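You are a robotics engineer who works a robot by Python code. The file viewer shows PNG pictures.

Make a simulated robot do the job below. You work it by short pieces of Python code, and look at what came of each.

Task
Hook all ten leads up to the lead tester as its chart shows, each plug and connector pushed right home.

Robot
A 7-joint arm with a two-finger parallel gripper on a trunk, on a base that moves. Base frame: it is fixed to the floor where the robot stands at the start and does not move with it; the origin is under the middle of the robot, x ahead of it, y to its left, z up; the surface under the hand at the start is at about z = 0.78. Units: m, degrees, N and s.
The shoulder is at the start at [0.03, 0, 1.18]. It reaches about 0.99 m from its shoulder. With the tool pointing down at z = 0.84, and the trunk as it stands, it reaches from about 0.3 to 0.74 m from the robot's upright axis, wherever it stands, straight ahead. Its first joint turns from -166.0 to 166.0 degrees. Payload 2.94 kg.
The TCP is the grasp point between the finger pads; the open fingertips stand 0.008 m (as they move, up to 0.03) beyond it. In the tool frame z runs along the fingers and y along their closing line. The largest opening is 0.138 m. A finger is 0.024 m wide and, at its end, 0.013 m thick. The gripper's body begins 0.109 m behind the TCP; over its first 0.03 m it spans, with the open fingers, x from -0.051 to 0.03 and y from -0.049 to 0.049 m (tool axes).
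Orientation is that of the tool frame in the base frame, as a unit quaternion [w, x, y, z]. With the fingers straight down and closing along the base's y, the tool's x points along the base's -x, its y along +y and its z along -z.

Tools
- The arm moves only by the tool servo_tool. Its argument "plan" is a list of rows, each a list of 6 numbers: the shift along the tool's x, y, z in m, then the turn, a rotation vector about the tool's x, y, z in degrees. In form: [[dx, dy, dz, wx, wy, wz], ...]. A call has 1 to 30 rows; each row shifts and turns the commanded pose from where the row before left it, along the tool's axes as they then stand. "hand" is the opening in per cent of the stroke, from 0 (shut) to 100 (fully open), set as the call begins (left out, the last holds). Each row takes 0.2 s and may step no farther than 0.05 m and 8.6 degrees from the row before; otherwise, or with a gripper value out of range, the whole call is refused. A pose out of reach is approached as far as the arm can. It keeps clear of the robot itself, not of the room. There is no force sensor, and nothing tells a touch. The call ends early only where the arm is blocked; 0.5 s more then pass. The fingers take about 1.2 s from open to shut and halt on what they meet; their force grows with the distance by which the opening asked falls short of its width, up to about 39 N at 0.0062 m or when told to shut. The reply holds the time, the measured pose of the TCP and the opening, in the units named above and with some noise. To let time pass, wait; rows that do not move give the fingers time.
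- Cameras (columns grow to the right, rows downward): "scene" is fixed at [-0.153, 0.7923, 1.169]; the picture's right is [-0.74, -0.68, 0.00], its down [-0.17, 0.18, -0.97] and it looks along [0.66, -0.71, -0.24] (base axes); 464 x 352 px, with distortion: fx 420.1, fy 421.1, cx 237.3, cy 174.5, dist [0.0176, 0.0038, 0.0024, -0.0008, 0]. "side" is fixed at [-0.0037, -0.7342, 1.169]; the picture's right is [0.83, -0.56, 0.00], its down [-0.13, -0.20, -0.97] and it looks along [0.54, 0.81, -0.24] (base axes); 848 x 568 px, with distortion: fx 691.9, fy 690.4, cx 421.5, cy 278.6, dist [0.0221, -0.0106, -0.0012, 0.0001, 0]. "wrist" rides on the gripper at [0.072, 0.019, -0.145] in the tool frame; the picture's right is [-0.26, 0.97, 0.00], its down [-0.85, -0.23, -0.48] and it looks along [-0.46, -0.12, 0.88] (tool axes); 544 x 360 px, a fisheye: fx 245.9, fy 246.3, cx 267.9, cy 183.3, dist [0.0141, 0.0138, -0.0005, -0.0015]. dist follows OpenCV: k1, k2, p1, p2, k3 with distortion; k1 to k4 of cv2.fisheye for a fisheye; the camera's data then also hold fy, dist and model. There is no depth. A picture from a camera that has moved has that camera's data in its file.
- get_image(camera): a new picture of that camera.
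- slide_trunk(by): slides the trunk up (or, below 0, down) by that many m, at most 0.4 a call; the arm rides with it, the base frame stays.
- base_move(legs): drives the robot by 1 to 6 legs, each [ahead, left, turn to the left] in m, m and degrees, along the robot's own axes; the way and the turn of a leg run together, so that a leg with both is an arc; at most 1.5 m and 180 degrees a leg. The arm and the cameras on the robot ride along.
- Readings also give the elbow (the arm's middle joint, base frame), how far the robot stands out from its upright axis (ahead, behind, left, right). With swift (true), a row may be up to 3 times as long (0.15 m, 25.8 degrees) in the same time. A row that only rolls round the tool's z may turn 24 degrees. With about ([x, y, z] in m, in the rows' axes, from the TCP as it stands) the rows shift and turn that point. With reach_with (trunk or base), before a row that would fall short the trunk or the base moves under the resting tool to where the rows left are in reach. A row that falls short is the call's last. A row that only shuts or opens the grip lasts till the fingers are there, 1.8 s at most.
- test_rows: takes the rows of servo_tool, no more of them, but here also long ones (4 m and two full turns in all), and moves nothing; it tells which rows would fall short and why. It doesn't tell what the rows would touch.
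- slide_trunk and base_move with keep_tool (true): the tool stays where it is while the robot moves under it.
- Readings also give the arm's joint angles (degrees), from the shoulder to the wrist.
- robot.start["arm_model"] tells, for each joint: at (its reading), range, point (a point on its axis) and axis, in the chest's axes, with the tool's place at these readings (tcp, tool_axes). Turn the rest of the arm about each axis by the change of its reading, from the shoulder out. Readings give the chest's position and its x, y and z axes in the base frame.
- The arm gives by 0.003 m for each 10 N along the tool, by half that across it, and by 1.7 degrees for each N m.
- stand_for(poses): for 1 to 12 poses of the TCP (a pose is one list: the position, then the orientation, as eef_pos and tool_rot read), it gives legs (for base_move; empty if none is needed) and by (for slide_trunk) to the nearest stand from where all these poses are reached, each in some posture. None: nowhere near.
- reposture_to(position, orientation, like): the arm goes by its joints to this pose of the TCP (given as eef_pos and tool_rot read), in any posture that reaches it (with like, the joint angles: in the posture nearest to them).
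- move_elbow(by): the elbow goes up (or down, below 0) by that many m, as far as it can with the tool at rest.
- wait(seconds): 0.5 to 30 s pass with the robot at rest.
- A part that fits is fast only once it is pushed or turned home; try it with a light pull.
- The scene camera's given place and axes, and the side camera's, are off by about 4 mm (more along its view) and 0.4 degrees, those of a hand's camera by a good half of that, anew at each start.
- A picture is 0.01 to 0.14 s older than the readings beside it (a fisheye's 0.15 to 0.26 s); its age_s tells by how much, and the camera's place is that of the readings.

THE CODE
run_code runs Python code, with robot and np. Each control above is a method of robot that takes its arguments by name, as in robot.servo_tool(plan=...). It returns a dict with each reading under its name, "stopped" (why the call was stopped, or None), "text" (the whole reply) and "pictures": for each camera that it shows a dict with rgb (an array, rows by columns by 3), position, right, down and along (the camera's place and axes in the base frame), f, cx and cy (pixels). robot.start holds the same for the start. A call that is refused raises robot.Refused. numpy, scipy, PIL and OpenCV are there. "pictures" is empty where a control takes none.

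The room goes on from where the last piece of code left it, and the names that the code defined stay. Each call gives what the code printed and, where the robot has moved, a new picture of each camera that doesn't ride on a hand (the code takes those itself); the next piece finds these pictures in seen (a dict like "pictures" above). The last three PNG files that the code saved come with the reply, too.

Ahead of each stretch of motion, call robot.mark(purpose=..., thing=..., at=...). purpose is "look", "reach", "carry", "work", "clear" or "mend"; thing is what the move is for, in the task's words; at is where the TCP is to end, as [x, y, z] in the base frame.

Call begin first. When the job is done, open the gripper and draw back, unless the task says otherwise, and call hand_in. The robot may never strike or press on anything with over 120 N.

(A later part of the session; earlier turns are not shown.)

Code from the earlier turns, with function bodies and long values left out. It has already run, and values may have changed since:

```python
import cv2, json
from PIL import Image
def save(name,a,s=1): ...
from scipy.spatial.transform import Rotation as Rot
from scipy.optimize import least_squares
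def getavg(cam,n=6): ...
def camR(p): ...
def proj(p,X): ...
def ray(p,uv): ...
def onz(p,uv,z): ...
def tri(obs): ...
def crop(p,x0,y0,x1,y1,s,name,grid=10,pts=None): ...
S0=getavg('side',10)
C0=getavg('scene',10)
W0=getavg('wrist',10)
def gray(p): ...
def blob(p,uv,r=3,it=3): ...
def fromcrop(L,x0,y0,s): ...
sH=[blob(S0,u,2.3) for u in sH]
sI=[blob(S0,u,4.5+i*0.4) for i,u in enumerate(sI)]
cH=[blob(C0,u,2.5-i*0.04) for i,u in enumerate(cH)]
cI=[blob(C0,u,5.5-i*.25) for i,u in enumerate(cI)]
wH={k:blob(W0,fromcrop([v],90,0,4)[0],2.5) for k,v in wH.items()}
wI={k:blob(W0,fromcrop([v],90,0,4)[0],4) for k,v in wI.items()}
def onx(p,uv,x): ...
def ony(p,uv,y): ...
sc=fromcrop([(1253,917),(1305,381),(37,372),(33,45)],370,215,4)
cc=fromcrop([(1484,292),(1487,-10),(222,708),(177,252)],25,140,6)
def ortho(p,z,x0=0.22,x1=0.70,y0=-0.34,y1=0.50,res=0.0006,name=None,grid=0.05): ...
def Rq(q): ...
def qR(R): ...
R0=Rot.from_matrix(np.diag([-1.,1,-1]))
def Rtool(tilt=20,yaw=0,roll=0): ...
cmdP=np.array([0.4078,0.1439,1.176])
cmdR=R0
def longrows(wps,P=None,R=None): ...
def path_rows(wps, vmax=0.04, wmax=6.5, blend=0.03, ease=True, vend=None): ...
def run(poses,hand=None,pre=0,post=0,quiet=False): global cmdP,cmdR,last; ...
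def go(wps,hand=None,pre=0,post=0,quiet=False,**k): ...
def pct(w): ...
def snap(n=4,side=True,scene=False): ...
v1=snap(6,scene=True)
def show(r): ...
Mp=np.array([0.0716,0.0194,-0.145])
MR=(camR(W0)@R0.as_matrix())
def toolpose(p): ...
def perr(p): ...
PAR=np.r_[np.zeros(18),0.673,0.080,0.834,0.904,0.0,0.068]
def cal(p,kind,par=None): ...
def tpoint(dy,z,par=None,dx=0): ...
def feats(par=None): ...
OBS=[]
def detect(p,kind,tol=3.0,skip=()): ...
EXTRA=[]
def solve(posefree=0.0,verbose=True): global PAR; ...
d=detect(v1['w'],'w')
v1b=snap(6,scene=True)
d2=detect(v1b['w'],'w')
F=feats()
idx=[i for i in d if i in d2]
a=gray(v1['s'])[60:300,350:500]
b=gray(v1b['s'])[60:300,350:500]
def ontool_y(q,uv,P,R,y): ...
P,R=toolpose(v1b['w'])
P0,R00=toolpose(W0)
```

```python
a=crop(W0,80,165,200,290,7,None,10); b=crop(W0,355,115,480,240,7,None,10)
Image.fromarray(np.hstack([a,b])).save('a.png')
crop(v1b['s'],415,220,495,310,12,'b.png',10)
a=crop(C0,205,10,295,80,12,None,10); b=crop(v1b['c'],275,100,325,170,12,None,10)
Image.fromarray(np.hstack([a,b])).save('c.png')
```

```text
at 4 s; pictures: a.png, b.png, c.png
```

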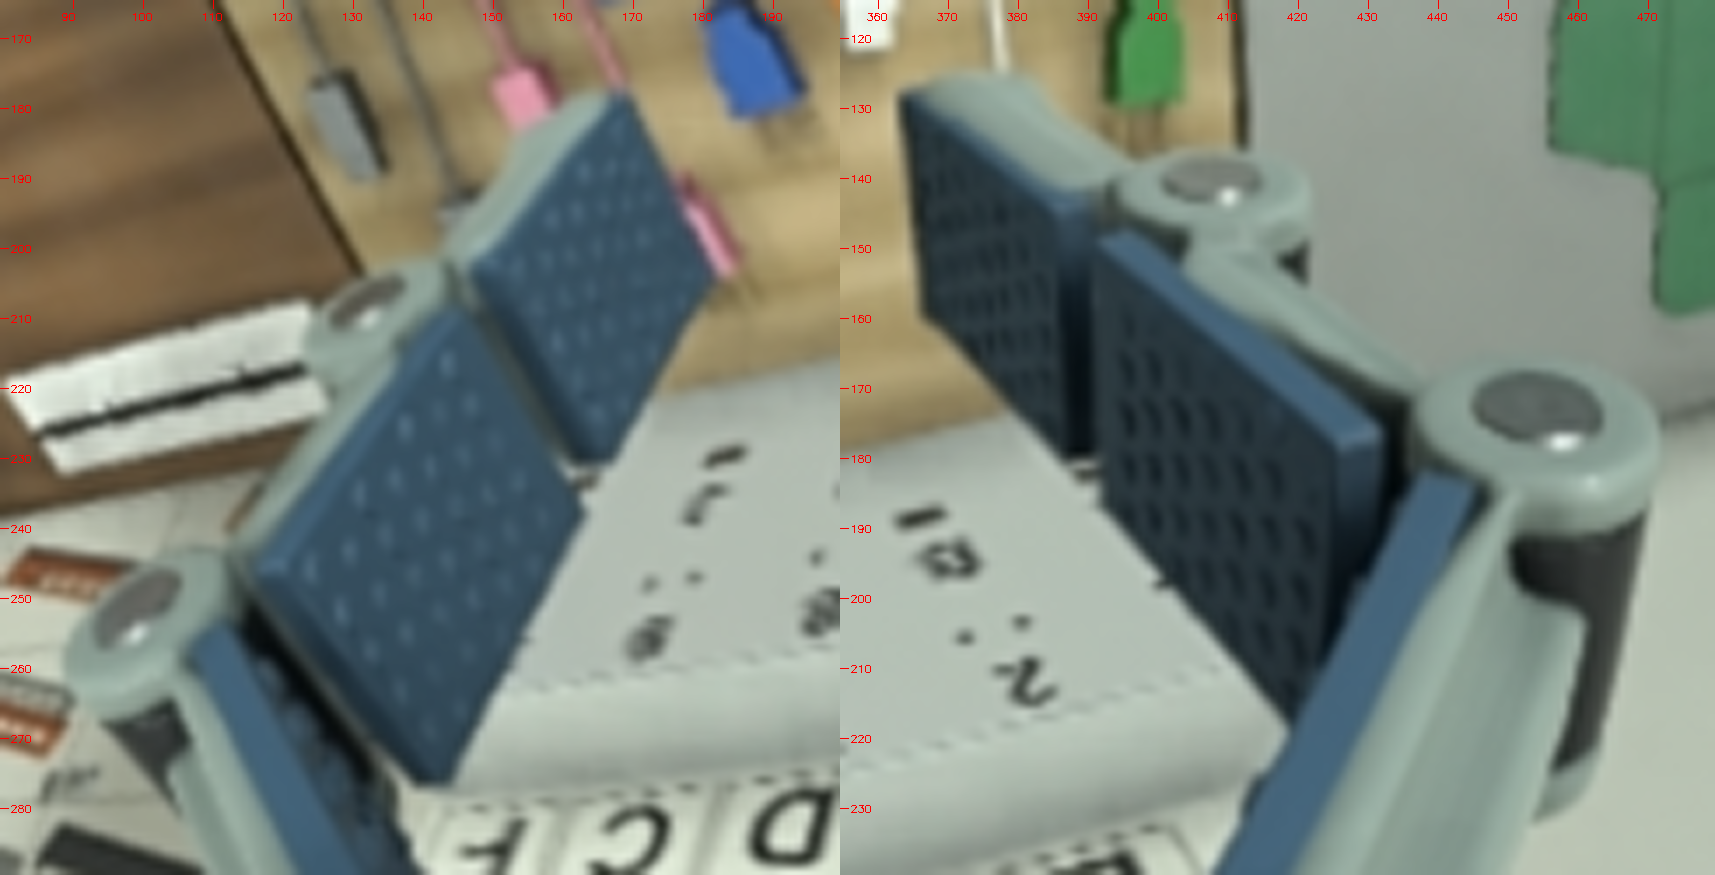

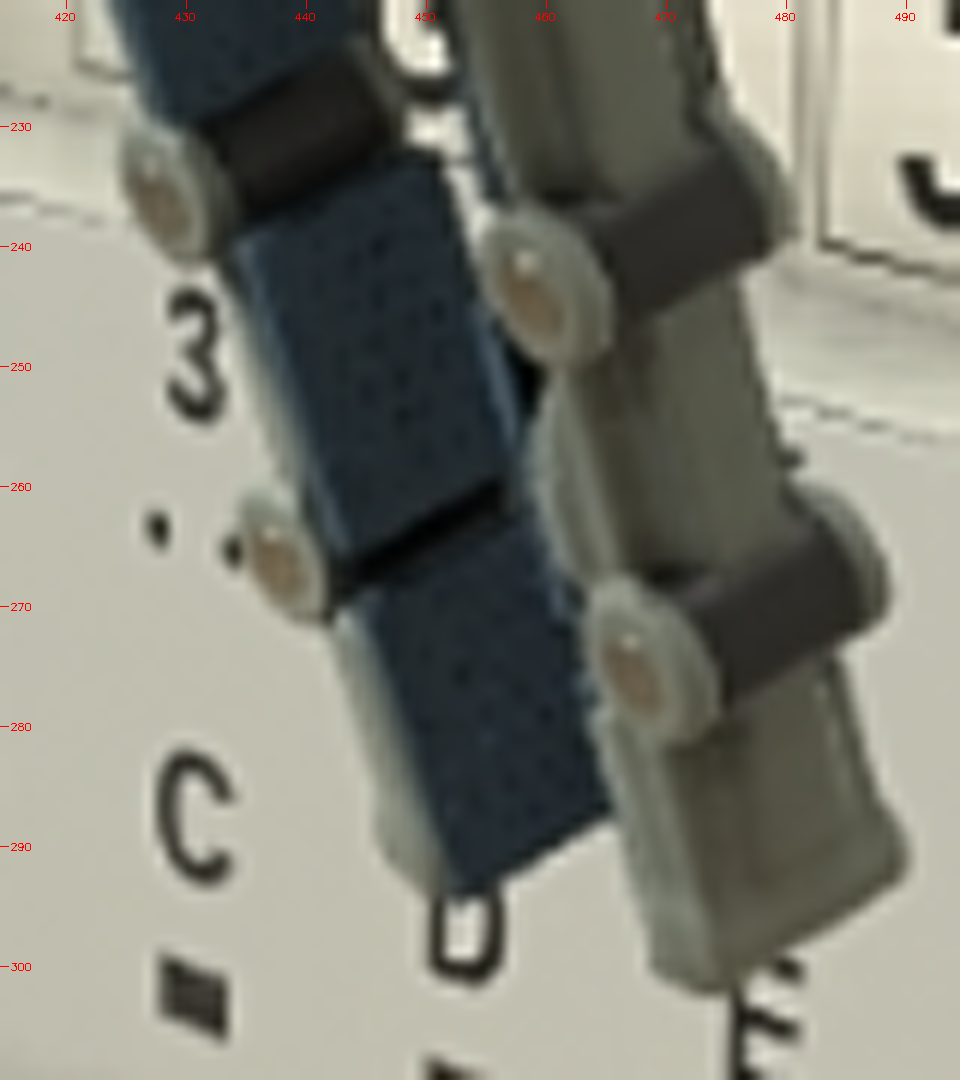

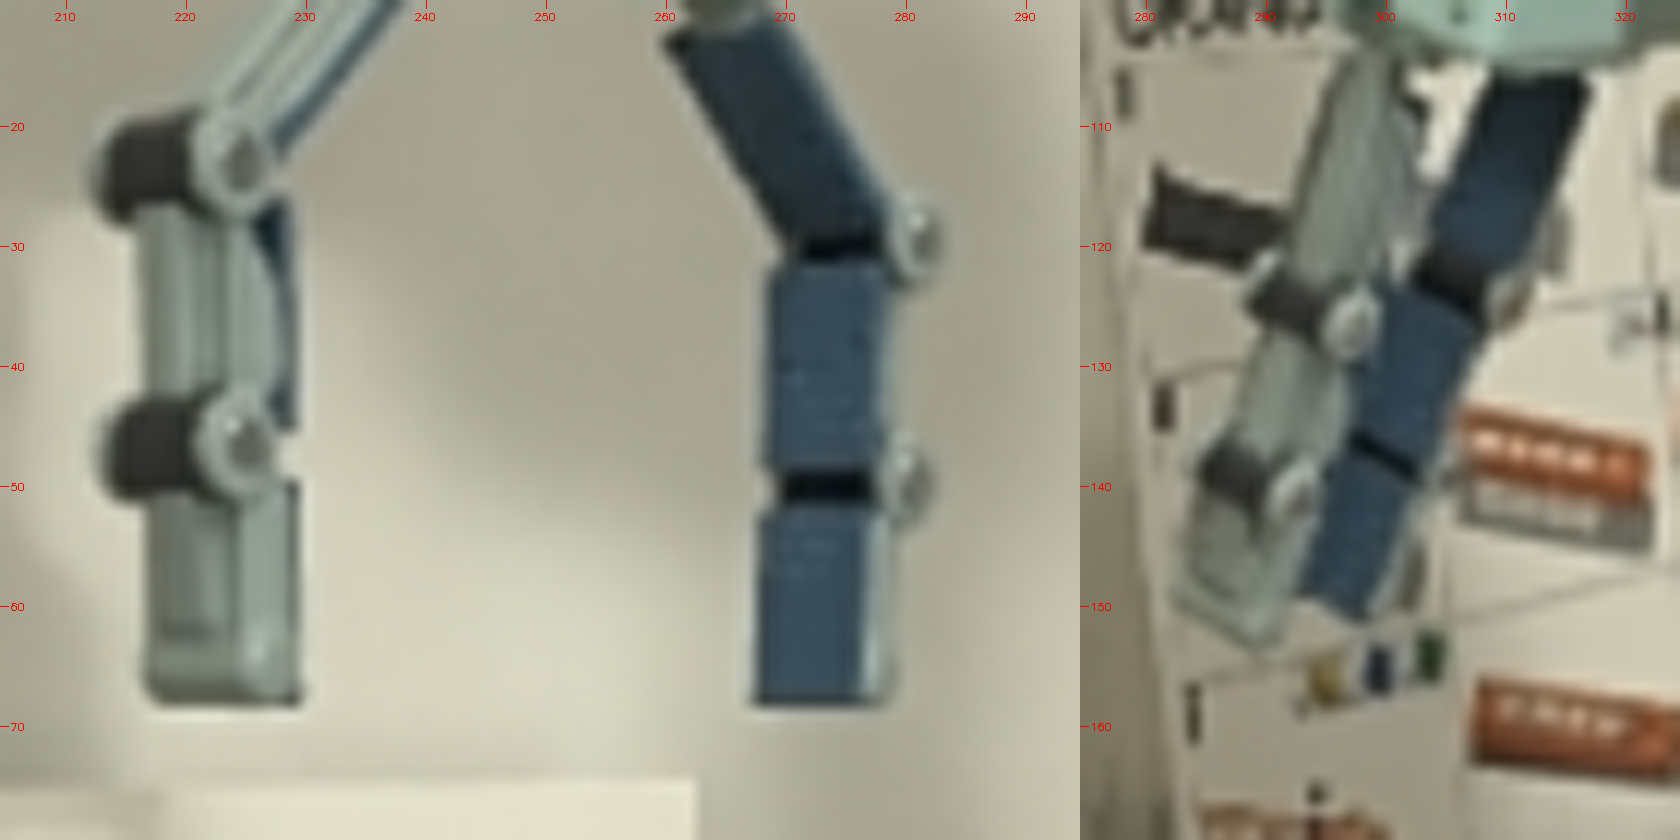

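```python
PAR=np.r_[PAR[:24],0.028, 0.015,0.012,-0.034, 0.015,0.012,-0.07, 0.008]
FO=[] # (pic,kind,toolpose,opening,name,side,uv)
def addF(p,kind,tp,w,name,side,xy,x0,y0,s): FO.append((p,kind,tp,w,name,side,fromcrop([xy],x0,y0,s)[0]))
T0=toolpose(W0); T1=toolpose(v1b['w'])
for nm,sd_,xy in (('c1',-1,(367,300)),('c2',-1,(137,607)),('r',-1,(629,92)),('f',-1,(718,275))): addF(W0,'w',T0,.138,nm,sd_,xy,80,165,7)
for nm,sd_,xy in (('c1',1,(1211-840,180)),('c2',1,(1538-840,407)),('r',1,(898-840,93)),('f',1,(921-840,318))): addF(W0,'w',T0,.138,nm,sd_,xy,355,115,7)
for nm,sd_,xy in (('c1',1,(125,682)),('c2',1,(112,440)),('c1',-1,(542,641)),('c2',-1,(537,370)),('f',1,(293,893))): addF(S0,'s',T0,.138,nm,sd_,xy,265,0,8)
for nm,sd_,xy in (('c1',1,(244,446)),('c2',1,(241,162)),('c1',-1,(912,482)),('c2',-1,(920,240)),('f',-1,(752,709)),('r',1,(303,706))): addF(C0,'c',T0,.138,nm,sd_,xy,205,10,12)
for nm,sd_,xy in (('c1',1,(273,563)),('c2',1,(156,199)),('c1',-1,(632,670)),('c2',-1,(528,292))): addF(S0,'s',T1,.030,nm,sd_,xy,415,220,12)
for nm,sd_,xy in (('c1',1,(1292-1080,492)),('c2',1,(1355-1080,322)),('f',-1,(1297-1080,596))): addF(C0,'c',T1,.030,nm,sd_,xy,275,100,12)
for nm,sd_,xy in (('c1',-1,(318,360)),('c2',-1,(197,614)),('r',-1,(503,193)),('f',-1,(570,380)),('c1',1,(958,196)),('c2',1,(1066,415)),('r',1,(786,121))): addF(v1b['w'],'w',T1,.030,nm,sd_,xy,170,120,7)
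def fpt(par,w,name,side):
    zt=par[31] if w>0.1 else par[24]
    if name=='r': return np.array([0.012,side*w/2,zt])
    if name=='f': return np.array([-0.012,side*w/2,zt])
    k=25 if name=='c1' else 28
    return np.array([par[k],side*(w/2+par[k+1]),zt+par[k+2]])
def fres(par):
    out=[]; cache={}
    for p,kind,(P,R),w,name,side,uv in FO:
        if id(p) not in cache: cache[id(p)]=cal(p,kind,par)
        out.append((proj(cache[id(p)],P+R.apply(fpt(par,w,name,side)))[0]-uv)/0.5)
    return np.r_[np.concatenate(out),(par[31]-0.008)/0.0004]
EXTRA.append(fres)
def solve(posefree=0.0,verbose=True):
    global PAR
    nW=[k for k,o in enumerate(OBS) if o[1]=='w']; N=len(PAR)
    def res(x):
        par=x[:N]; F=feats(par); out=[]
        for k,(p,kind,d) in enumerate(OBS):
            q=cal(p,kind,par)
            if kind=='w' and posefree:
                j=N+3*nW.index(k); q['position']=q['position']+x[j:j+3]; out.append(x[j:j+3]/posefree)
            idx=list(d); out.append(((proj(q,F[idx])-np.array([d[i] for i in idx]))/0.15).ravel())
        for f in EXTRA: out.append(f(par))
        out.append(par[:18]/np.r_[[.004]*3,[.007]*3,[.004]*3,[.007]*3,[.0025]*3,[.004]*3])
        return np.concatenate(out)
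    x0=np.r_[PAR,np.zeros(3*len(nW) if posefree else 0)]
    s=least_squares(res,x0,x_scale=0.001,loss='soft_l1',max_nfev=30)
    PAR=s.x[:N]; sd=np.sqrt(np.diag(np.linalg.inv(s.jac.T@s.jac)))
    if verbose:
        for n,a in (('side',0),('scene',6),('wrist',12)): print(n,np.round(PAR[a:a+3]*1000,2),np.round(np.degrees(PAR[a+3:a+6]),3),'sd',np.round(sd[a:a+3]*1000,2))
        print('tester',np.round(PAR[18:24]*1000,2),'sd',np.round(sd[18:24]*1000,2)); print('finger',np.round(PAR[24:]*1000,2))
        if posefree: print(np.round(s.x[N:].reshape(-1,3)*1000,2).tolist())
        else:
            F=feats()
            for p,kind,d in OBS:
                idx=list(d); e=proj(cal(p,kind),F[idx])-np.array([d[i] for i in idx]); print(kind,len(idx),'rms %.2f'%np.sqrt((e**2).mean()),'mean',np.round(e.mean(0),2),end=' | ')
            print()
solve(); 
e=fres(PAR)[:-1].reshape(-1,2)*0.5
for f,x in zip(FO,e): print(f[1],f[3],f[4],f[5],np.round(x,2),end=' ; ')
print(); solve(0.0005)
```

```text
side [-1.18 -3.26 -0.52] [ 0.138 -0.088  0.178] sd [1.15 0.88 1.38]
scene [ 1.17 -0.67 -1.19] [-0.135  0.032 -0.202] sd [1.38 0.86 1.7 ]
wrist [-4.03  0.78  0.63] [ 0.162 -0.19   0.12 ] sd [0.3  0.15 0.98]
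tester [669.81  78.6  836.63 906.49   0.71  67.92] sd [0.45 0.33 0.88 0.86 1.11 0.04]
finger [ 27.73  13.47  13.72 -37.05  13.45  14.89 -76.9    6.3 ]
s 30 rms 0.05 mean [ 0. -0.] | c 30 rms 0.05 mean [ 0. -0.] | w 24 rms 0.09 mean [-0.01  0.04] | w 22 rms 0.12 mean [ 0.02 -0.05] | 
w 0.138 c1 -1 [-0.03  0.29] ; w 0.138 c2 -1 [-0.2   0.11] ; w 0.138 r -1 [ 0.47 -0.58] ; w 0.138 f -1 [1.03 0.22] ; w 0.138 c1 1 [ 0.01 -0.19] ; w 0.138 c2 1 [-0.11  0.13] ; w 0.138 r 1 [-0.82  0.04] ; w 0.138 f 1 [-0.52  0.24] ; s 0.138 c1 1 [-0.19 -0.5 ] ; s 0.138 c2 1 [-0.3   0.34] ; s 0.138 c1 -1 [-0.01  0.4 ] ; s 0.138 c2 -1 [0.01 0.01] ; s 0.138 f 1 [0.53 0.02] ; c 0.138 c1 1 [0.09 0.09] ; c 0.138 c2 1 [-0.27  0.08] ; c 0.138 c1 -1 [-0.04  0.26] ; c 0.138 c2 -1 [0.15 0.14] ; c 0.138 f -1 [-0.81 -0.2 ] ; c 0.138 r 1 [-0.1  -0.16] ; s 0.03 c1 1 [ 0.11 -0.14] ; s 0.03 c2 1 [-0.06  0.03] ; s 0.03 c1 -1 [-0.27  0.18] ; s 0.03 c2 -1 [-0.26  0.19] ; c 0.03 c1 1 [0.67 0.99] ; c 0.03 c2 1 [0.16 0.91] ; c 0.03 f -1 [-1.96 -1.55] ; w 0.03 c1 -1 [0.09 0.06] ; w 0.03 c2 -1 [-0.09  0.6 ] ; w 0.03 r -1 [ 0.96 -0.47] ; w 0.03 f -1 [0.75 0.61] ; w 0.03 c1 1 [0.14 0.19] ; w 0.03 c2 1 [-0.25 -0.11] ; w 0.03 r 1 [-0.36 -0.42] ; 
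side [-1.14 -3.63 -1.38] [ 0.133 -0.006  0.166] sd [1.36 0.84 1.06]
scene [ 0.13  0.08 -2.34] [-0.119  0.062 -0.166] sd [1.42 1.05 1.44]
wrist [-4.5   0.63  2.13] [ 0.105 -0.083  0.119] sd [0.33 0.19 0.69]
tester [670.31  78.91 834.36 904.32   0.55  67.98] sd [0.52 0.47 0.77 0.73 1.16 0.05]
finger [ 29.19  13.26  13.71 -36.81  13.19  14.84 -76.73   7.66]
[[0.38, 0.07, 0.7], [-0.13, 0.07, -0.52]]
at 4 s; pictures: none, as the robot has not moved
```

```python
# ---- models: list of prisms (convex polygon in xy, z0,z1); origin = centre of the face that meets the tester
CD=dict(L=0.032,w=0.019,h=0.0136,ln=0.012,wn=0.016,hn=0.0075)
def rect(x0,x1,w): return np.array([[x0,-w/2],[x1,-w/2],[x1,w/2],[x0,w/2]])
def conn_model(D=None):
    D=CD if D is None else D
    return [(rect(-D['L'],0,D['w']),-D['h']/2,D['h']/2),(rect(0,D['ln'],D['wn']),-D['hn']/2,D['hn']/2)]
def prism_planes(pr):
    poly,z0,z1=pr; N=[];c=[]
    for i in range(len(poly)):
        a,b=poly[i],poly[(i+1)%len(poly)]; n=np.array([b[1]-a[1],a[0]-b[0],0]); n/=np.linalg.norm(n); N.append(n); c.append(n[:2]@a)
    N+=[np.array([0,0,1.]),np.array([0,0,-1.])]; c+=[z1,-z0]
    return np.array(N),np.array(c)
def hidden(pts,eye,pr,eps=0.0002):
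    N,c=prism_planes(pr); d=eye-pts
    a=pts@N.T-(c-eps); b=d@N.T
    with np.errstate(divide='ignore',invalid='ignore'):
        t=-a/b
    lo=np.where(b<0,t,-np.inf).max(1); hi=np.where(b>0,t,np.inf).min(1)
    par=((b==0)&(a>0)).any(1)
    return (np.maximum(lo,0)<np.minimum(hi,1))&~par
def box_edges(pr,skip_x=None):
    poly,z0,z1=pr; E=[]
    for i in range(len(poly)):
        a,b=poly[i],poly[(i+1)%len(poly)]
        for z in (z0,z1): E.append((np.r_[a,z],np.r_[b,z]))
        E.append((np.r_[a,z0],np.r_[a,z1]))
    return E
def conn_edges(D=None):
    m=conn_model(D); E=box_edges(m[0])
    E+=[e for e in box_edges(m[1]) if not(e[0][0]==0 and e[1][0]==0)]
    return E
def finger_prisms(w):
    out=[]; zt=0.0298
    for s in (1,-1):
        def bx(x0,x1,y0,y1,z0,z1):
            ya,yb=sorted((s*y0,s*y1)); out.append((np.array([[x0,ya],[x1,ya],[x1,yb],[x0,yb]]),z0,z1))
        bx(-.0125,.0125,w/2-0.0005,w/2+.014,-0.045,zt+0.0005)
        bx(-.015,.015,w/2+.004,w/2+.024,zt-.047,zt-.027)
        bx(-.015,.015,w/2+.003,w/2+.027,-0.11,zt-.066)
    return out
def sample_edges(E,n):
    pts=[];tan=[]
    for (a,b),k in zip(E,n):
        for t in (np.arange(k)+.5)/k: 
            t=0.1+0.8*t; pts.append(a+(b-a)*t); tan.append((b-a)/np.linalg.norm(b-a))
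    return np.array(pts),np.array(tan)
def edge_search(q,uv,nrm,rng):
    img=q.get('f32',q['rgb']).astype(np.float32)
    s=np.arange(-rng-1,rng+1.01,0.25)
    X=(uv[:,0,None]+nrm[:,0,None]*s).astype(np.float32); Y=(uv[:,1,None]+nrm[:,1,None]*s).astype(np.float32)
    pr=cv2.remap(img,X,Y,cv2.INTER_CUBIC)
    g=np.linalg.norm(pr[:,4:]-pr[:,:-4],axis=2); ss=s[2:-2]
    off=np.zeros(len(uv)); st=np.zeros(len(uv))
    for i in range(len(uv)):
        gi=g[i]; pk=np.where((gi[1:-1]>=gi[:-2])&(gi[1:-1]>gi[2:]))[0]+1
        if len(pk)==0: continue
        k=pk[np.argmax(gi[pk]*np.exp(-0.5*(ss[pk]/(rng*0.8))**2))]
        den=gi[k-1]-2*gi[k]+gi[k+1]
        off[i]=ss[k]+(0.125*(gi[k-1]-gi[k+1])/den if den<0 else 0); st[i]=gi[k]
    return off,st
def fit_parts(build,x0,sig,views,rngs=(3,2,1.5,1.2),minst=10):
    # build(x)-> list of (P,R,edges,prisms); views: list of (cam, occluders[(P,R,prisms)], weight)
    x=np.array(x0,float); x0=x.copy(); sig=np.array(sig,float)
    ns=[[max(1,int(np.linalg.norm(b-a)/0.0015)) for a,b in E] for P,R,E,M in build(x)]
    for rng in rngs:
        data=[]
        for j,(P,R,E,M) in enumerate(build(x)):
            pts,tan=sample_edges(E,ns[j]); W=P+R.apply(pts)
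            for q,occ,wt in views:
                eye=R.inv().apply(q['position']-P); vis=np.ones(len(pts),bool)
                for pr in M: vis&=~hidden(pts,eye,pr)
                for Po,Ro,prs in occ:
                    pl=Ro.inv().apply(W-Po); el=Ro.inv().apply(q['position']-Po)
                    for pr in prs: vis&=~hidden(pl,el,pr,-0.0005)
                uv=proj(q,W); t2=proj(q,W+R.apply(tan)*0.001)-uv; ln=np.linalg.norm(t2,axis=1); t2/=ln[:,None]
                H,Wd=q['rgb'].shape[:2]
                vis&=(uv[:,0]>4)&(uv[:,0]<Wd-4)&(uv[:,1]>4)&(uv[:,1]<H-4)
                if not vis.any(): continue
                nrm=np.stack([-t2[:,1],t2[:,0]],1); idx=np.where(vis)[0]
                off,st=edge_search(q,uv[idx],nrm[idx],rng); ok=st>minst; idx=idx[ok]
                if len(idx): data.append((j,q,idx,uv[idx]+nrm[idx]*off[ok,None],nrm[idx],wt*np.minimum(st[ok]/40,1)*np.sqrt(np.minimum(ln[idx]*1.2,1))))
        def res(x):
            B=build(x); Ws=[P+R.apply(sample_edges(E,ns[j])[0]) for j,(P,R,E,M) in enumerate(B)]
            return np.concatenate([((proj(q,Ws[j][idx])-t)*n).sum(1)*w/0.35 for j,q,idx,t,n,w in data]+[(x-x0)/sig])
        s=least_squares(res,x,x_scale=sig,loss='cauchy',max_nfev=12); x=s.x
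    sd=np.sqrt(np.diag(np.linalg.inv(s.jac.T@s.jac+np.diag(1e-3/sig**2))))
    return x,sd,float(np.median(np.abs(s.fun))*0.35),len(s.fun)
def overlay(q,parts,s=8,half=30,occ=(),extra=None,center=None,flip=False):
    c=proj(q,parts[0][0]+parts[0][1].apply([-0.01,0,0]) if center is None else center)[0]
    H,Wd=q['rgb'].shape[:2]
    x0=int(np.clip(c[0]-half,0,Wd-2*half)); y0=int(np.clip(c[1]-half,0,H-2*half))
    a=crop(q,x0,y0,x0+2*half,y0+2*half,s,None,0)
    def dot(W,col):
        for u,v in proj(q,W): cv2.circle(a,(int((u-x0+.5)*s),int((v-y0+.5)*s)),1,col,-1)
    for P,R,E,M in parts:
        pts,tan=sample_edges(E,[max(1,int(np.linalg.norm(b-a_)/0.0015)) for a_,b in E]); W=P+R.apply(pts)
        eye=R.inv().apply(q['position']-P); vis=np.ones(len(pts),bool)
        for pr in M: vis&=~hidden(pts,eye,pr)
        for Po,Ro,prs in occ:
            for pr in prs: vis&=~hidden(Ro.inv().apply(W-Po),Ro.inv().apply(q['position']-Po),pr,-0.0005)
        if vis.any(): dot(W[vis],(0,255,255))
    if extra is not None: dot(extra,(255,0,0))
    return a[::-1,::-1].copy() if flip else a
def Rz(d): return Rot.from_euler('z',d,degrees=True)
Sc=cal(S0,'s'); Cc=cal(C0,'c'); W1=cal(v1b['w'],'w'); W1['position']=W1['position']+np.array([-0.13,0.07,-0.52])/1000
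print(onx(Sc,sc,PAR[18])); print(onx(Cc,cc,PAR[18]))
g=fromcrop([(618,864),(758,953),(1000,872),(865,778)],515,395,11); print(onz(Sc,g,0.795))
g=fromcrop([(170,480),(295,545),(500,472),(378,397)],515,395,11); print(onz(Sc,g,0.795))
g=fromcrop([(1010,707),(1087,750),(1245,695),(1165,653)],335,345,8); print(onz(Sc,g,0.795))
g=fromcrop([(855,462),(922,497),(1075,450),(1000,415)],335,345,8); print(onz(Sc,g,0.795))
```

```text
[[ 0.6703 -0.281   0.7828]
 [ 0.6703 -0.2814  0.9485]
 [ 0.6703  0.4352  0.7806]
 [ 0.6703  0.4338  0.9487]]
[[ 0.6703 -0.279   0.7822]
 [ 0.6703 -0.2757  0.9514]
 [ 0.6703  0.4376  0.7819]
 [ 0.6703  0.4368  0.9464]]
[[ 0.4935 -0.272   0.795 ]
 [ 0.4925 -0.2911  0.795 ]
 [ 0.5229 -0.2933  0.795 ]
 [ 0.5258 -0.2735  0.795 ]]
[[ 0.5124 -0.1881  0.795 ]
 [ 0.5132 -0.2064  0.795 ]
 [ 0.543  -0.2062  0.795 ]
 [ 0.5447 -0.1859  0.795 ]]
[[ 0.4532 -0.1324  0.795 ]
 [ 0.4542 -0.1498  0.795 ]
 [ 0.4848 -0.1487  0.795 ]
 [ 0.4837 -0.1309  0.795 ]]
[[ 0.4855 -0.0466  0.795 ]
 [ 0.4865 -0.064   0.795 ]
 [ 0.5185 -0.0628  0.795 ]
 [ 0.5169 -0.0443  0.795 ]]
at 4 s; pictures: none, as the robot has not moved
```

```python
keys=list(CD)
def build(x):
    D=dict(zip(keys,x[:6])); E=conn_edges(D); M=conn_model(D)
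    return [(np.array([x[7+3*j],x[8+3*j],x[6]+D['h']/2]),Rz(x[9+3*j]),E,M) for j in range(4)]
x0=[0.032,0.0185,0.0136,0.012,0.016,0.0075,0.7817, 0.525,-0.283,-3, 0.5445,-0.196,2, 0.485,-0.14,2, 0.518,-0.0535,2]
x,sd,med,n=fit_parts(build,x0,[.003]*7+[.005,.005,8]*4,[(Sc,[],1),(W1,[],1)],rngs=(2,1.5,1.2,1.0))
print(np.round(x[:7]*1000,2),np.round(sd[:7]*1000,2),med,n); print(x[7:].reshape(4,3))
B=build(x)
Image.fromarray(np.vstack([np.hstack([overlay(Sc,[b],8,26) for b in B]),np.hstack([overlay(W1,[b],8,26) for b in B])])).save('a.png')
```

```text
[ 30.98  19.29  12.9   12.56  16.04   8.12 779.77] [0.21 0.09 0.08 0.24 0.16 0.17 0.07] 0.13885686770565892 1238
[[ 0.5279 -0.2799 -3.9157]
 [ 0.5476 -0.1925  1.0246]
 [ 0.4875 -0.1372 -0.0209]
 [ 0.5197 -0.0506  1.4143]]
at 4 s; pictures: a.png
```

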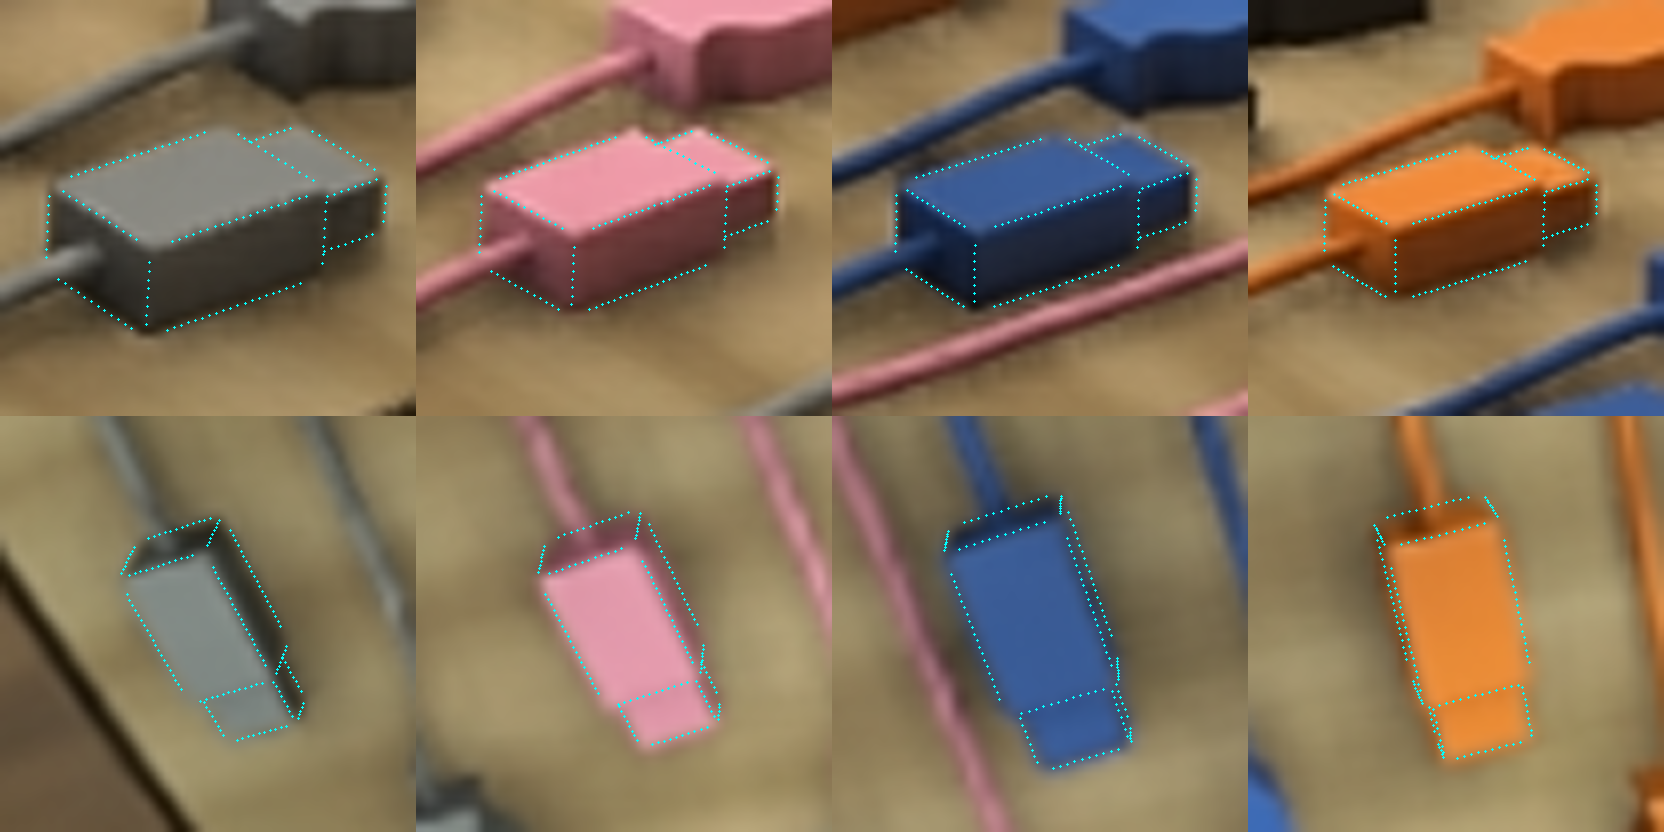

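```python
CD.update(L=0.031,w=0.019,h=0.013,ln=0.0125,wn=0.016,hn=0.008)
ZT=0.780; TIP=0.0297
def grasp_pose(o,yaw,back=0.016,tilt=20,clear=0.002):
    R=Rtool(tilt,yaw)
    tip=np.array([o[0],o[1],ZT+clear+0.012*np.sin(np.radians(tilt))])+Rz(yaw).apply([-back,0,0])
    return tip-R.apply([0,0,TIP]),R
G,GR=grasp_pose([0.5476,-0.1925],1.0); print(G)
go([(G+[-0.008,0.004,0.07],GR),(G+[0,0,0.03],GR)],post=2)
v2=snap(6,scene=True); print(perr(v2['w']))
d=detect(v2['w'],'w'); print(sorted(d)); OBS.append((v2['w'],'w',d)); solve(0.0005)
save('w.png',v2['w']['rgb'][::-1,::-1].copy(),2.5)
```

```text
[ 0.5214 -0.193   0.814 ]
t 5.8 n=8 cmd [ 0.5214 -0.193   0.844 ] err mm [ 0.6  2.4 -0.4] rot [-0.16  0.08 -0.1 ] open 30.1 
(array([1.68, 0.97, 0.01]), array([-0.25,  0.14, -0.32]))
[9, 10, 11, 12, 24, 25, 26, 27, 29]
side [-1.49 -3.89 -1.14] [0.127 0.01  0.151] sd [1.33 0.79 1.04]
scene [ 0.04  0.09 -2.05] [-0.117  0.086 -0.161] sd [1.34 1.   1.41]
wrist [-4.56  0.63  2.01] [ 0.101 -0.051  0.113] sd [0.32 0.19 0.7 ]
tester [670.39  78.8  834.16 904.17   0.52  67.99] sd [0.49 0.44 0.73 0.7  1.12 0.04]
finger [ 29.24  13.23  13.74 -36.81  13.15  14.87 -76.76   7.63]
[[0.55, -0.08, 0.7], [0.02, -0.11, -0.62], [-0.21, 0.55, 0.14]]
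at 6 s; pictures: scene, side, w.png
```

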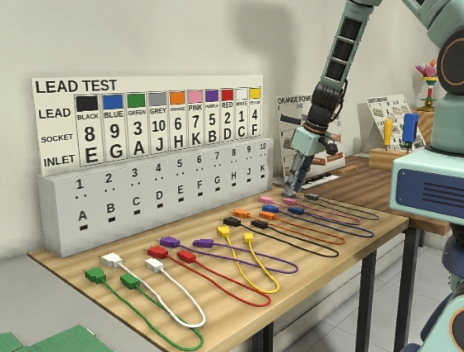

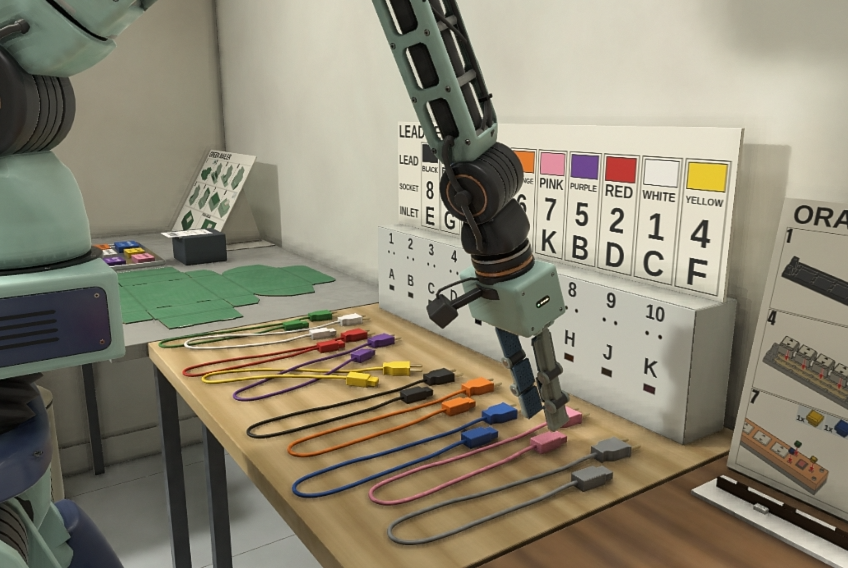

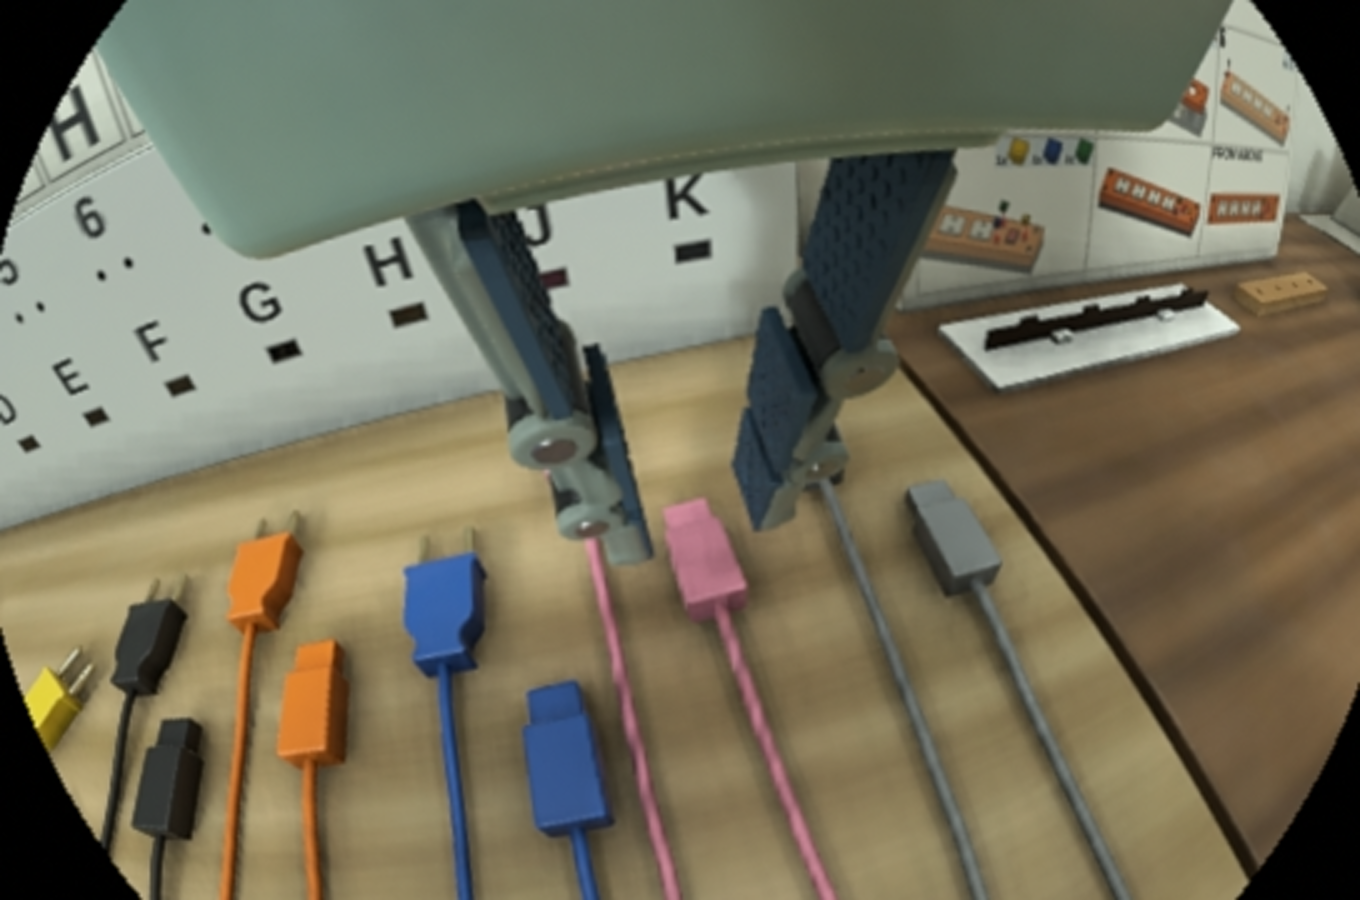

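```python
def camfrom(p,P,R):
    q=dict(p); d=PAR[12:18]
    q['position']=P+R.apply(Mp+d[:3]); q['right'],q['down'],q['along']=R.apply(Rot.from_rotvec(d[3:]).apply(MR)); return q
def localize(p,d=None,sp=0.0005,sr=0.08,skip=()):
    d=detect(p,'w',skip=skip) if d is None else d
    P0,Rr=toolpose(p); F=feats(); idx=list(d)
    def res(x):
        q=camfrom(p,P0+x[:3],Rot.from_rotvec(x[3:])*Rr)
        e=((proj(q,F[idx])-np.array([d[i] for i in idx]))/0.15).ravel() if idx else np.zeros(0)
        return np.r_[e,x[:3]/sp,x[3:]/np.radians(sr)]
    s=least_squares(res,np.zeros(6),x_scale=0.001,loss='soft_l1'); x=s.x
    P,R=P0+x[:3],Rot.from_rotvec(x[3:])*Rr
    print('loc',sorted(idx),'shift',np.round(x[:3]*1000,2),np.round(np.degrees(x[3:]),2),'rms %.2f'%(np.sqrt(np.mean(s.fun[:-6]**2))*.15 if idx else -1),'| true-cmd',np.round((P-cmdP)*1000,2),np.round((R*cmdR.inv()).as_rotvec(degrees=True),2))
    return P,R,camfrom(p,P,R)
def fit_table(kind,o,yaw,views,sig=(0.004,0.004,0.0007,5,1.0,1.0),rngs=(3,2,1.5,1.2),name='a.png'):
    E,M,h=(conn_edges(),conn_model(),CD['h']) if kind=='c' else (plug_edges(),plug_model(),PD['h'])
    def build(x): return [(x[:3],Rot.from_euler('ZYX',x[3:6],degrees=True),E,M)]
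    x,sd,med,n=fit_parts(build,[o[0],o[1],ZT+h/2,yaw,0,0],sig,views,rngs)
    print('part',np.round(x[:3],4),'yaw,pitch,roll',np.round(x[3:],1),'med %.2f'%med,n)
    if name: Image.fromarray(np.hstack([overlay(q,build(x),8,40,occ,flip=q['model']=='fisheye') for q,occ,w in views])).save(name)
    return x
P,R,Wq=localize(v2['w'])
occ=[(P,R,finger_prisms(0.030))]
x=fit_table('c',[0.5476,-0.1925],1.0,[(Wq,occ,1),(cal(v2['s'],'s'),occ,1)])
ortho(Wq,0.793,0.49,0.60,-0.13,0.08,0.00014,'b.png',0.01)
```

```text
loc [9, 10, 11, 12, 24, 25, 26, 27, 29] shift [-0.02  0.37  0.14] [0.02 0.03 0.06] rms 0.08 | true-cmd [1.66 1.34 0.15] [-0.23  0.17 -0.25]
part [ 0.5474 -0.1926  0.7862] yaw,pitch,roll [ 1.1 -0.5  0.9] med 0.17 266
at 6 s; pictures: a.png, b.png
```

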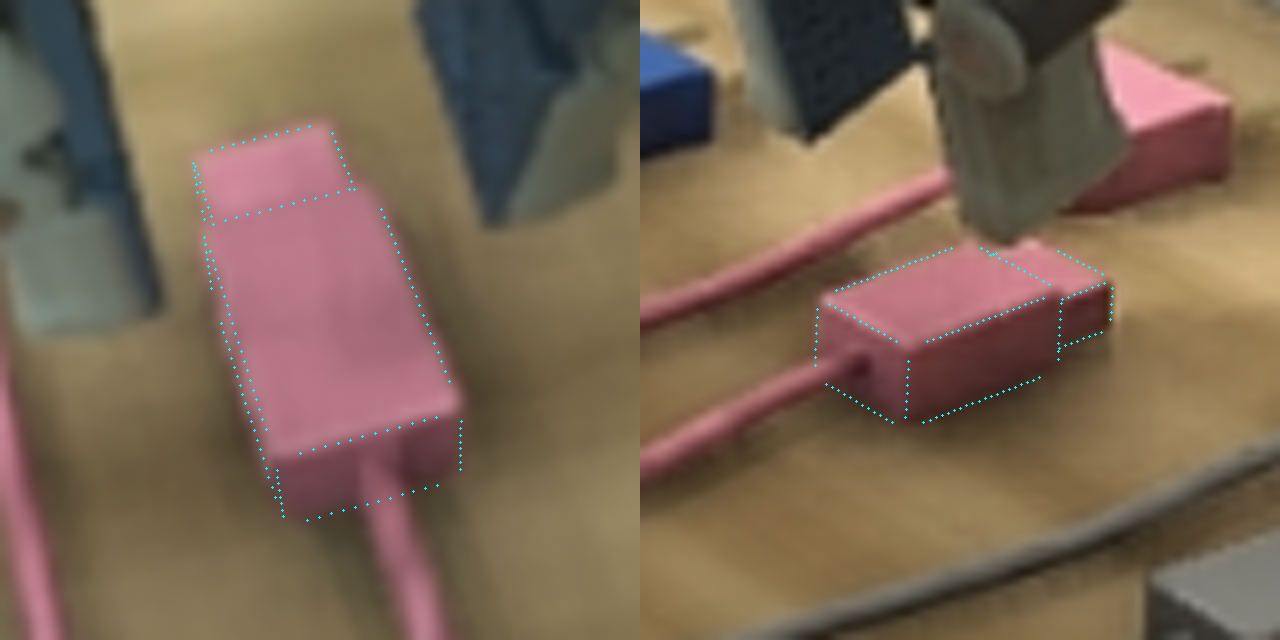

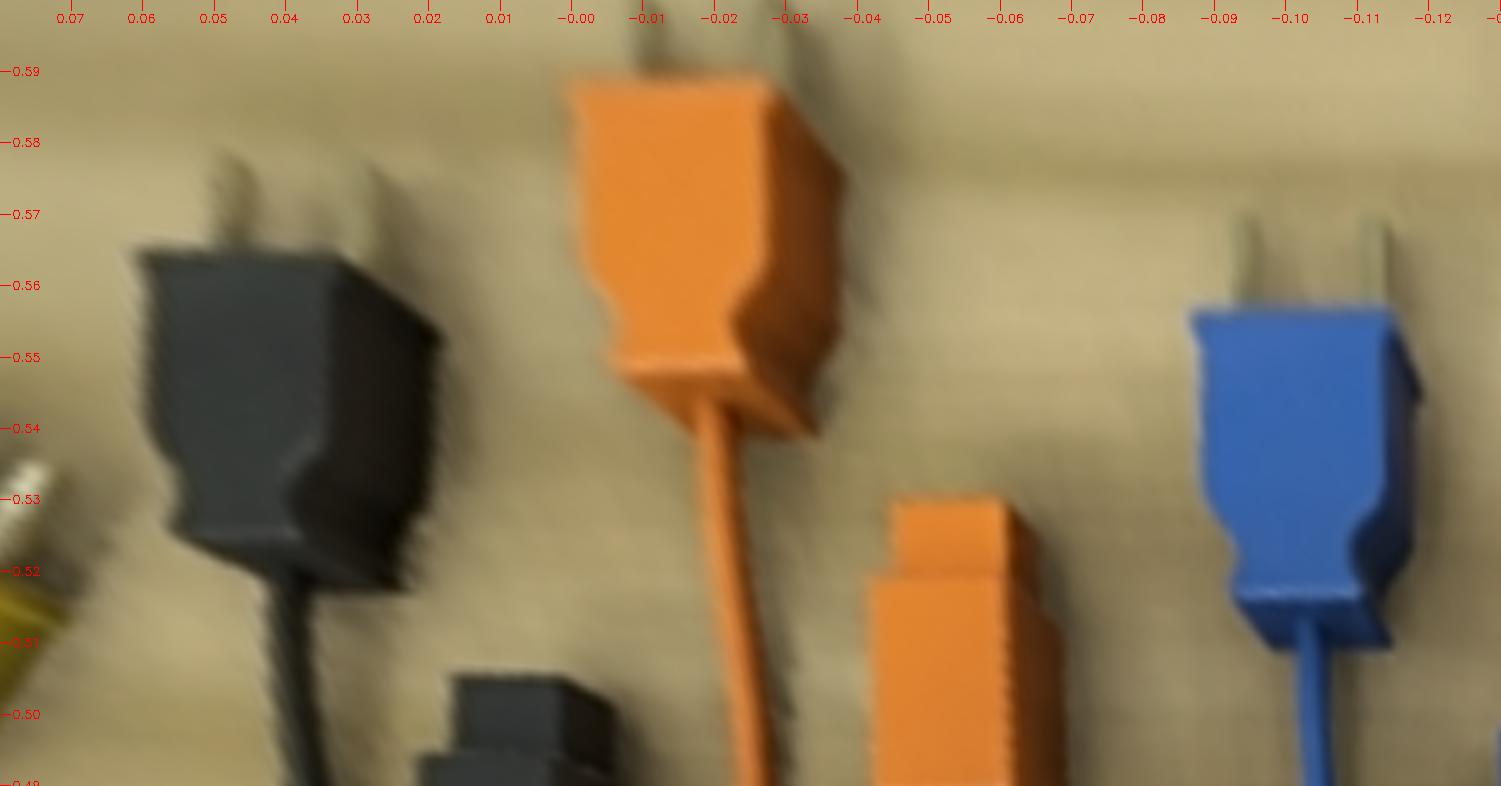

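```python
G,GR=grasp_pose([0.5474,-0.1926],1.1)
go([(G-np.array([0.0015,0.0012,0.0]),GR)],vmax=0.02)
r=run([],hand=0,pre=1)
v3=snap(6); P,R,Wq=localize(v3['w'])
occ=[(P,R,finger_prisms(0.019))]
x=fit_table('c',[0.5474,-0.1926],1.1,[(Wq,occ,1),(cal(v3['s'],'s'),occ,1)],sig=(.002,.002,.001,3,3,3))
print('in tool',R.inv().apply(x[:3]-P))
```

```text
t 7.1 n=4 cmd [ 0.5197 -0.1943  0.814 ] err mm [ 1.1 -0.4  0.9] rot [ 0.05 -0.39 -0.04] open 30.1 
t 7.8 n=1 cmd [ 0.5197 -0.1943  0.814 ] err mm [ 1.2 -0.4  0.8] rot [ 0.05 -0.39 -0.04] open 19.7 
loc [10, 11, 24, 25, 26, 27] shift [ 0.17 -0.57 -0.06] [-0.04  0.03 -0.01] rms 0.05 | true-cmd [ 0.73  0.44 -0.37] [-0.01 -0.26  0.09]
part [ 0.5482 -0.1933  0.7859] yaw,pitch,roll [ 0.6  0.8 -1. ] med 0.09 77
in tool [-0.0164 -0.      0.0356]
at 8 s; pictures: scene, side, a.png
```

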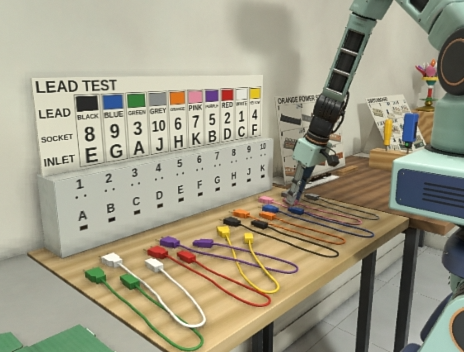

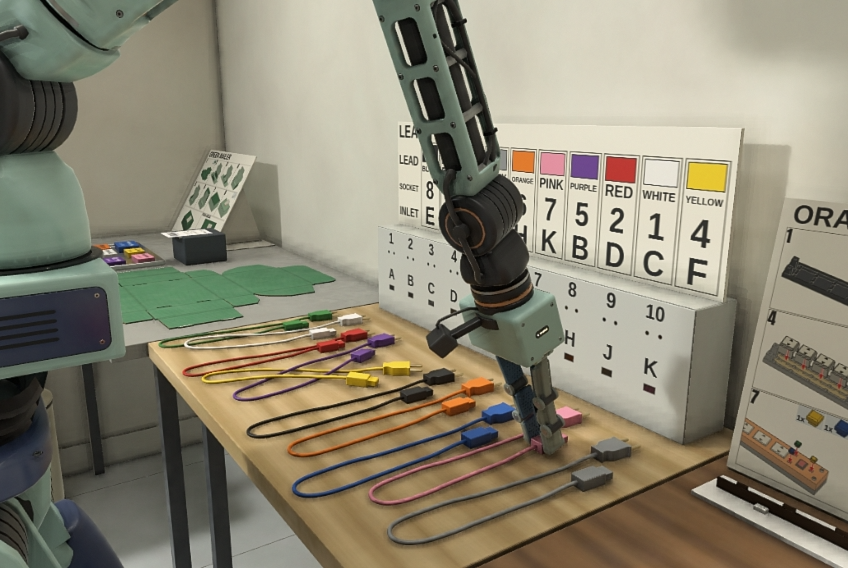

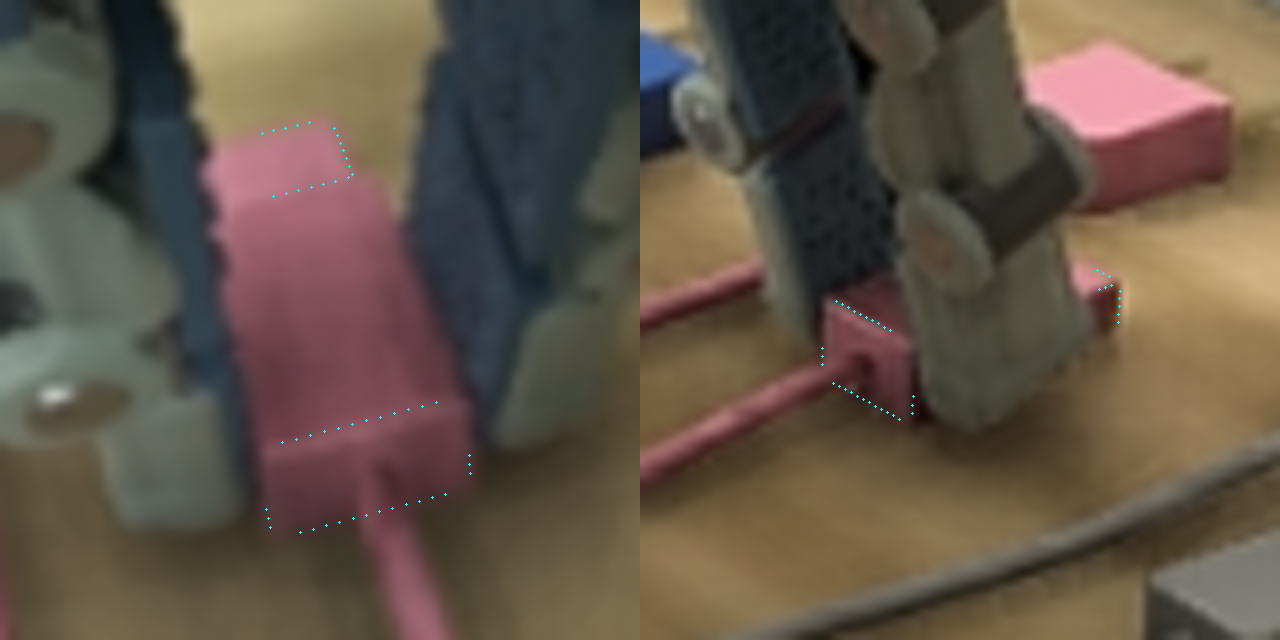

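```python
INL=dict(zip('ABCDEFGHJK',range(10)))
def hole(name):
    if isinstance(name,str): return tpoint((4.5-INL[name])*PAR[23],PAR[20])
    return tpoint((4.5-(name-1))*PAR[23],PAR[21])
hp=R.inv().apply(x[:3]-P); hR=Rtool(20).inv()      # part in tool frame
def tool_for(o,Rp=Rot.identity()):
    R=Rp*hR.inv(); return np.array(o)-R.apply(hp),R
H=hole('K'); print(H)
Tp,TR=tool_for(H-[CD['ln']+0.006,0,0])
robot.mark(purpose='carry',thing='pink connector to inlet K',at=[float(v) for v in Tp])
go([(cmdP+[0.01,0,0.045],cmdR),(Tp-[0.025,0,0],TR),(Tp,TR)],post=2)
v4=snap(6,scene=True); P,R,Wq=localize(v4['w'])
def hole_pts(name):
    H=hole(name)
    if isinstance(name,str):
        a,b=0.0086,0.0044; t=np.linspace(-1,1,9)
        return H+np.array([[0,a*u,b*s] for u in t for s in(1,-1)]+[[0,a*s,b*u] for u in t[::2] for s in(1,-1)])
    an=np.linspace(0,2*np.pi,10,endpoint=False)
    return H+np.array([[0,s*0.0095+0.0024*np.cos(a),0.0024*np.sin(a)] for a in an for s in (1,-1)])
def fit_hand(kind,v,P,R,Wq,name,sig=(0.001,0.0003,0.001,0.7,2.5,0.7),use_side=True,rngs=(2.5,1.5,1.2),half=40):
    E,M=(conn_edges(),conn_model()) if kind=='c' else (plug_edges(),plug_model())
    occ=[(P,R,finger_prisms(last['opening']))]
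    o0=P+R.apply(hp); R0_=R*hR
    def build(x): return [(o0+x[:3],R0_*Rot.from_euler('ZYX',x[3:6],degrees=True),E,M)]
    views=[(Wq,occ,1)]+([(cal(v['s'],'s'),occ,0.7)] if use_side else [])
    x,sd,med,n=fit_parts(build,np.zeros(6),sig,views,rngs)
    o,Rp=build(x)[0][:2]
    ln=CD['ln'] if kind=='c' else PD['lp']
    tip=o+Rp.apply([ln,0,0])
    print('inhand change',np.round(x[:3]*1000,2),np.round(x[3:],2),'med %.2f'%med,n,'| tip-hole mm',np.round((tip-hole(name))*1000,2),'ypr',np.round(Rp.as_euler('ZYX',degrees=True),2))
    ims=[overlay(Wq,build(x),8,half,occ,hole_pts(name),flip=True,center=o),overlay(cal(v['s'],'s'),build(x),8,half,occ,hole_pts(name),center=o)]
    Image.fromarray(np.hstack(ims)).save('a.png')
    return o,Rp
o,Rp=fit_hand('c',v4,P,R,Wq,'K')
save('w.png',v4['w']['rgb'][::-1,::-1].copy(),2.5)
```

```text
[ 0.6705 -0.2272  0.8342]
t 9.6 n=8 cmd [ 0.6244 -0.2271  0.862 ] err mm [ 0.1 -0.7  0.8] rot [-0.09  0.08 -0.13] open 19.7 
loc [12, 13, 14, 15, 16, 17, 18, 19, 25, 26, 27, 28] shift [ 0.52 -0.79 -0.21] [-0.02  0.12  0.04] rms 0.06 | true-cmd [0.18 0.21 0.2 ] [-0.04  0.18  0.13]
inhand change [0.07 0.1  0.07] [-0.27  0.32 -0.18] med 0.12 74 | tip-hole mm [-5.84  0.32  0.08] ypr [-0.14  0.5  -0.21]
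at 10 s; pictures: scene, side, a.png, w.png
```

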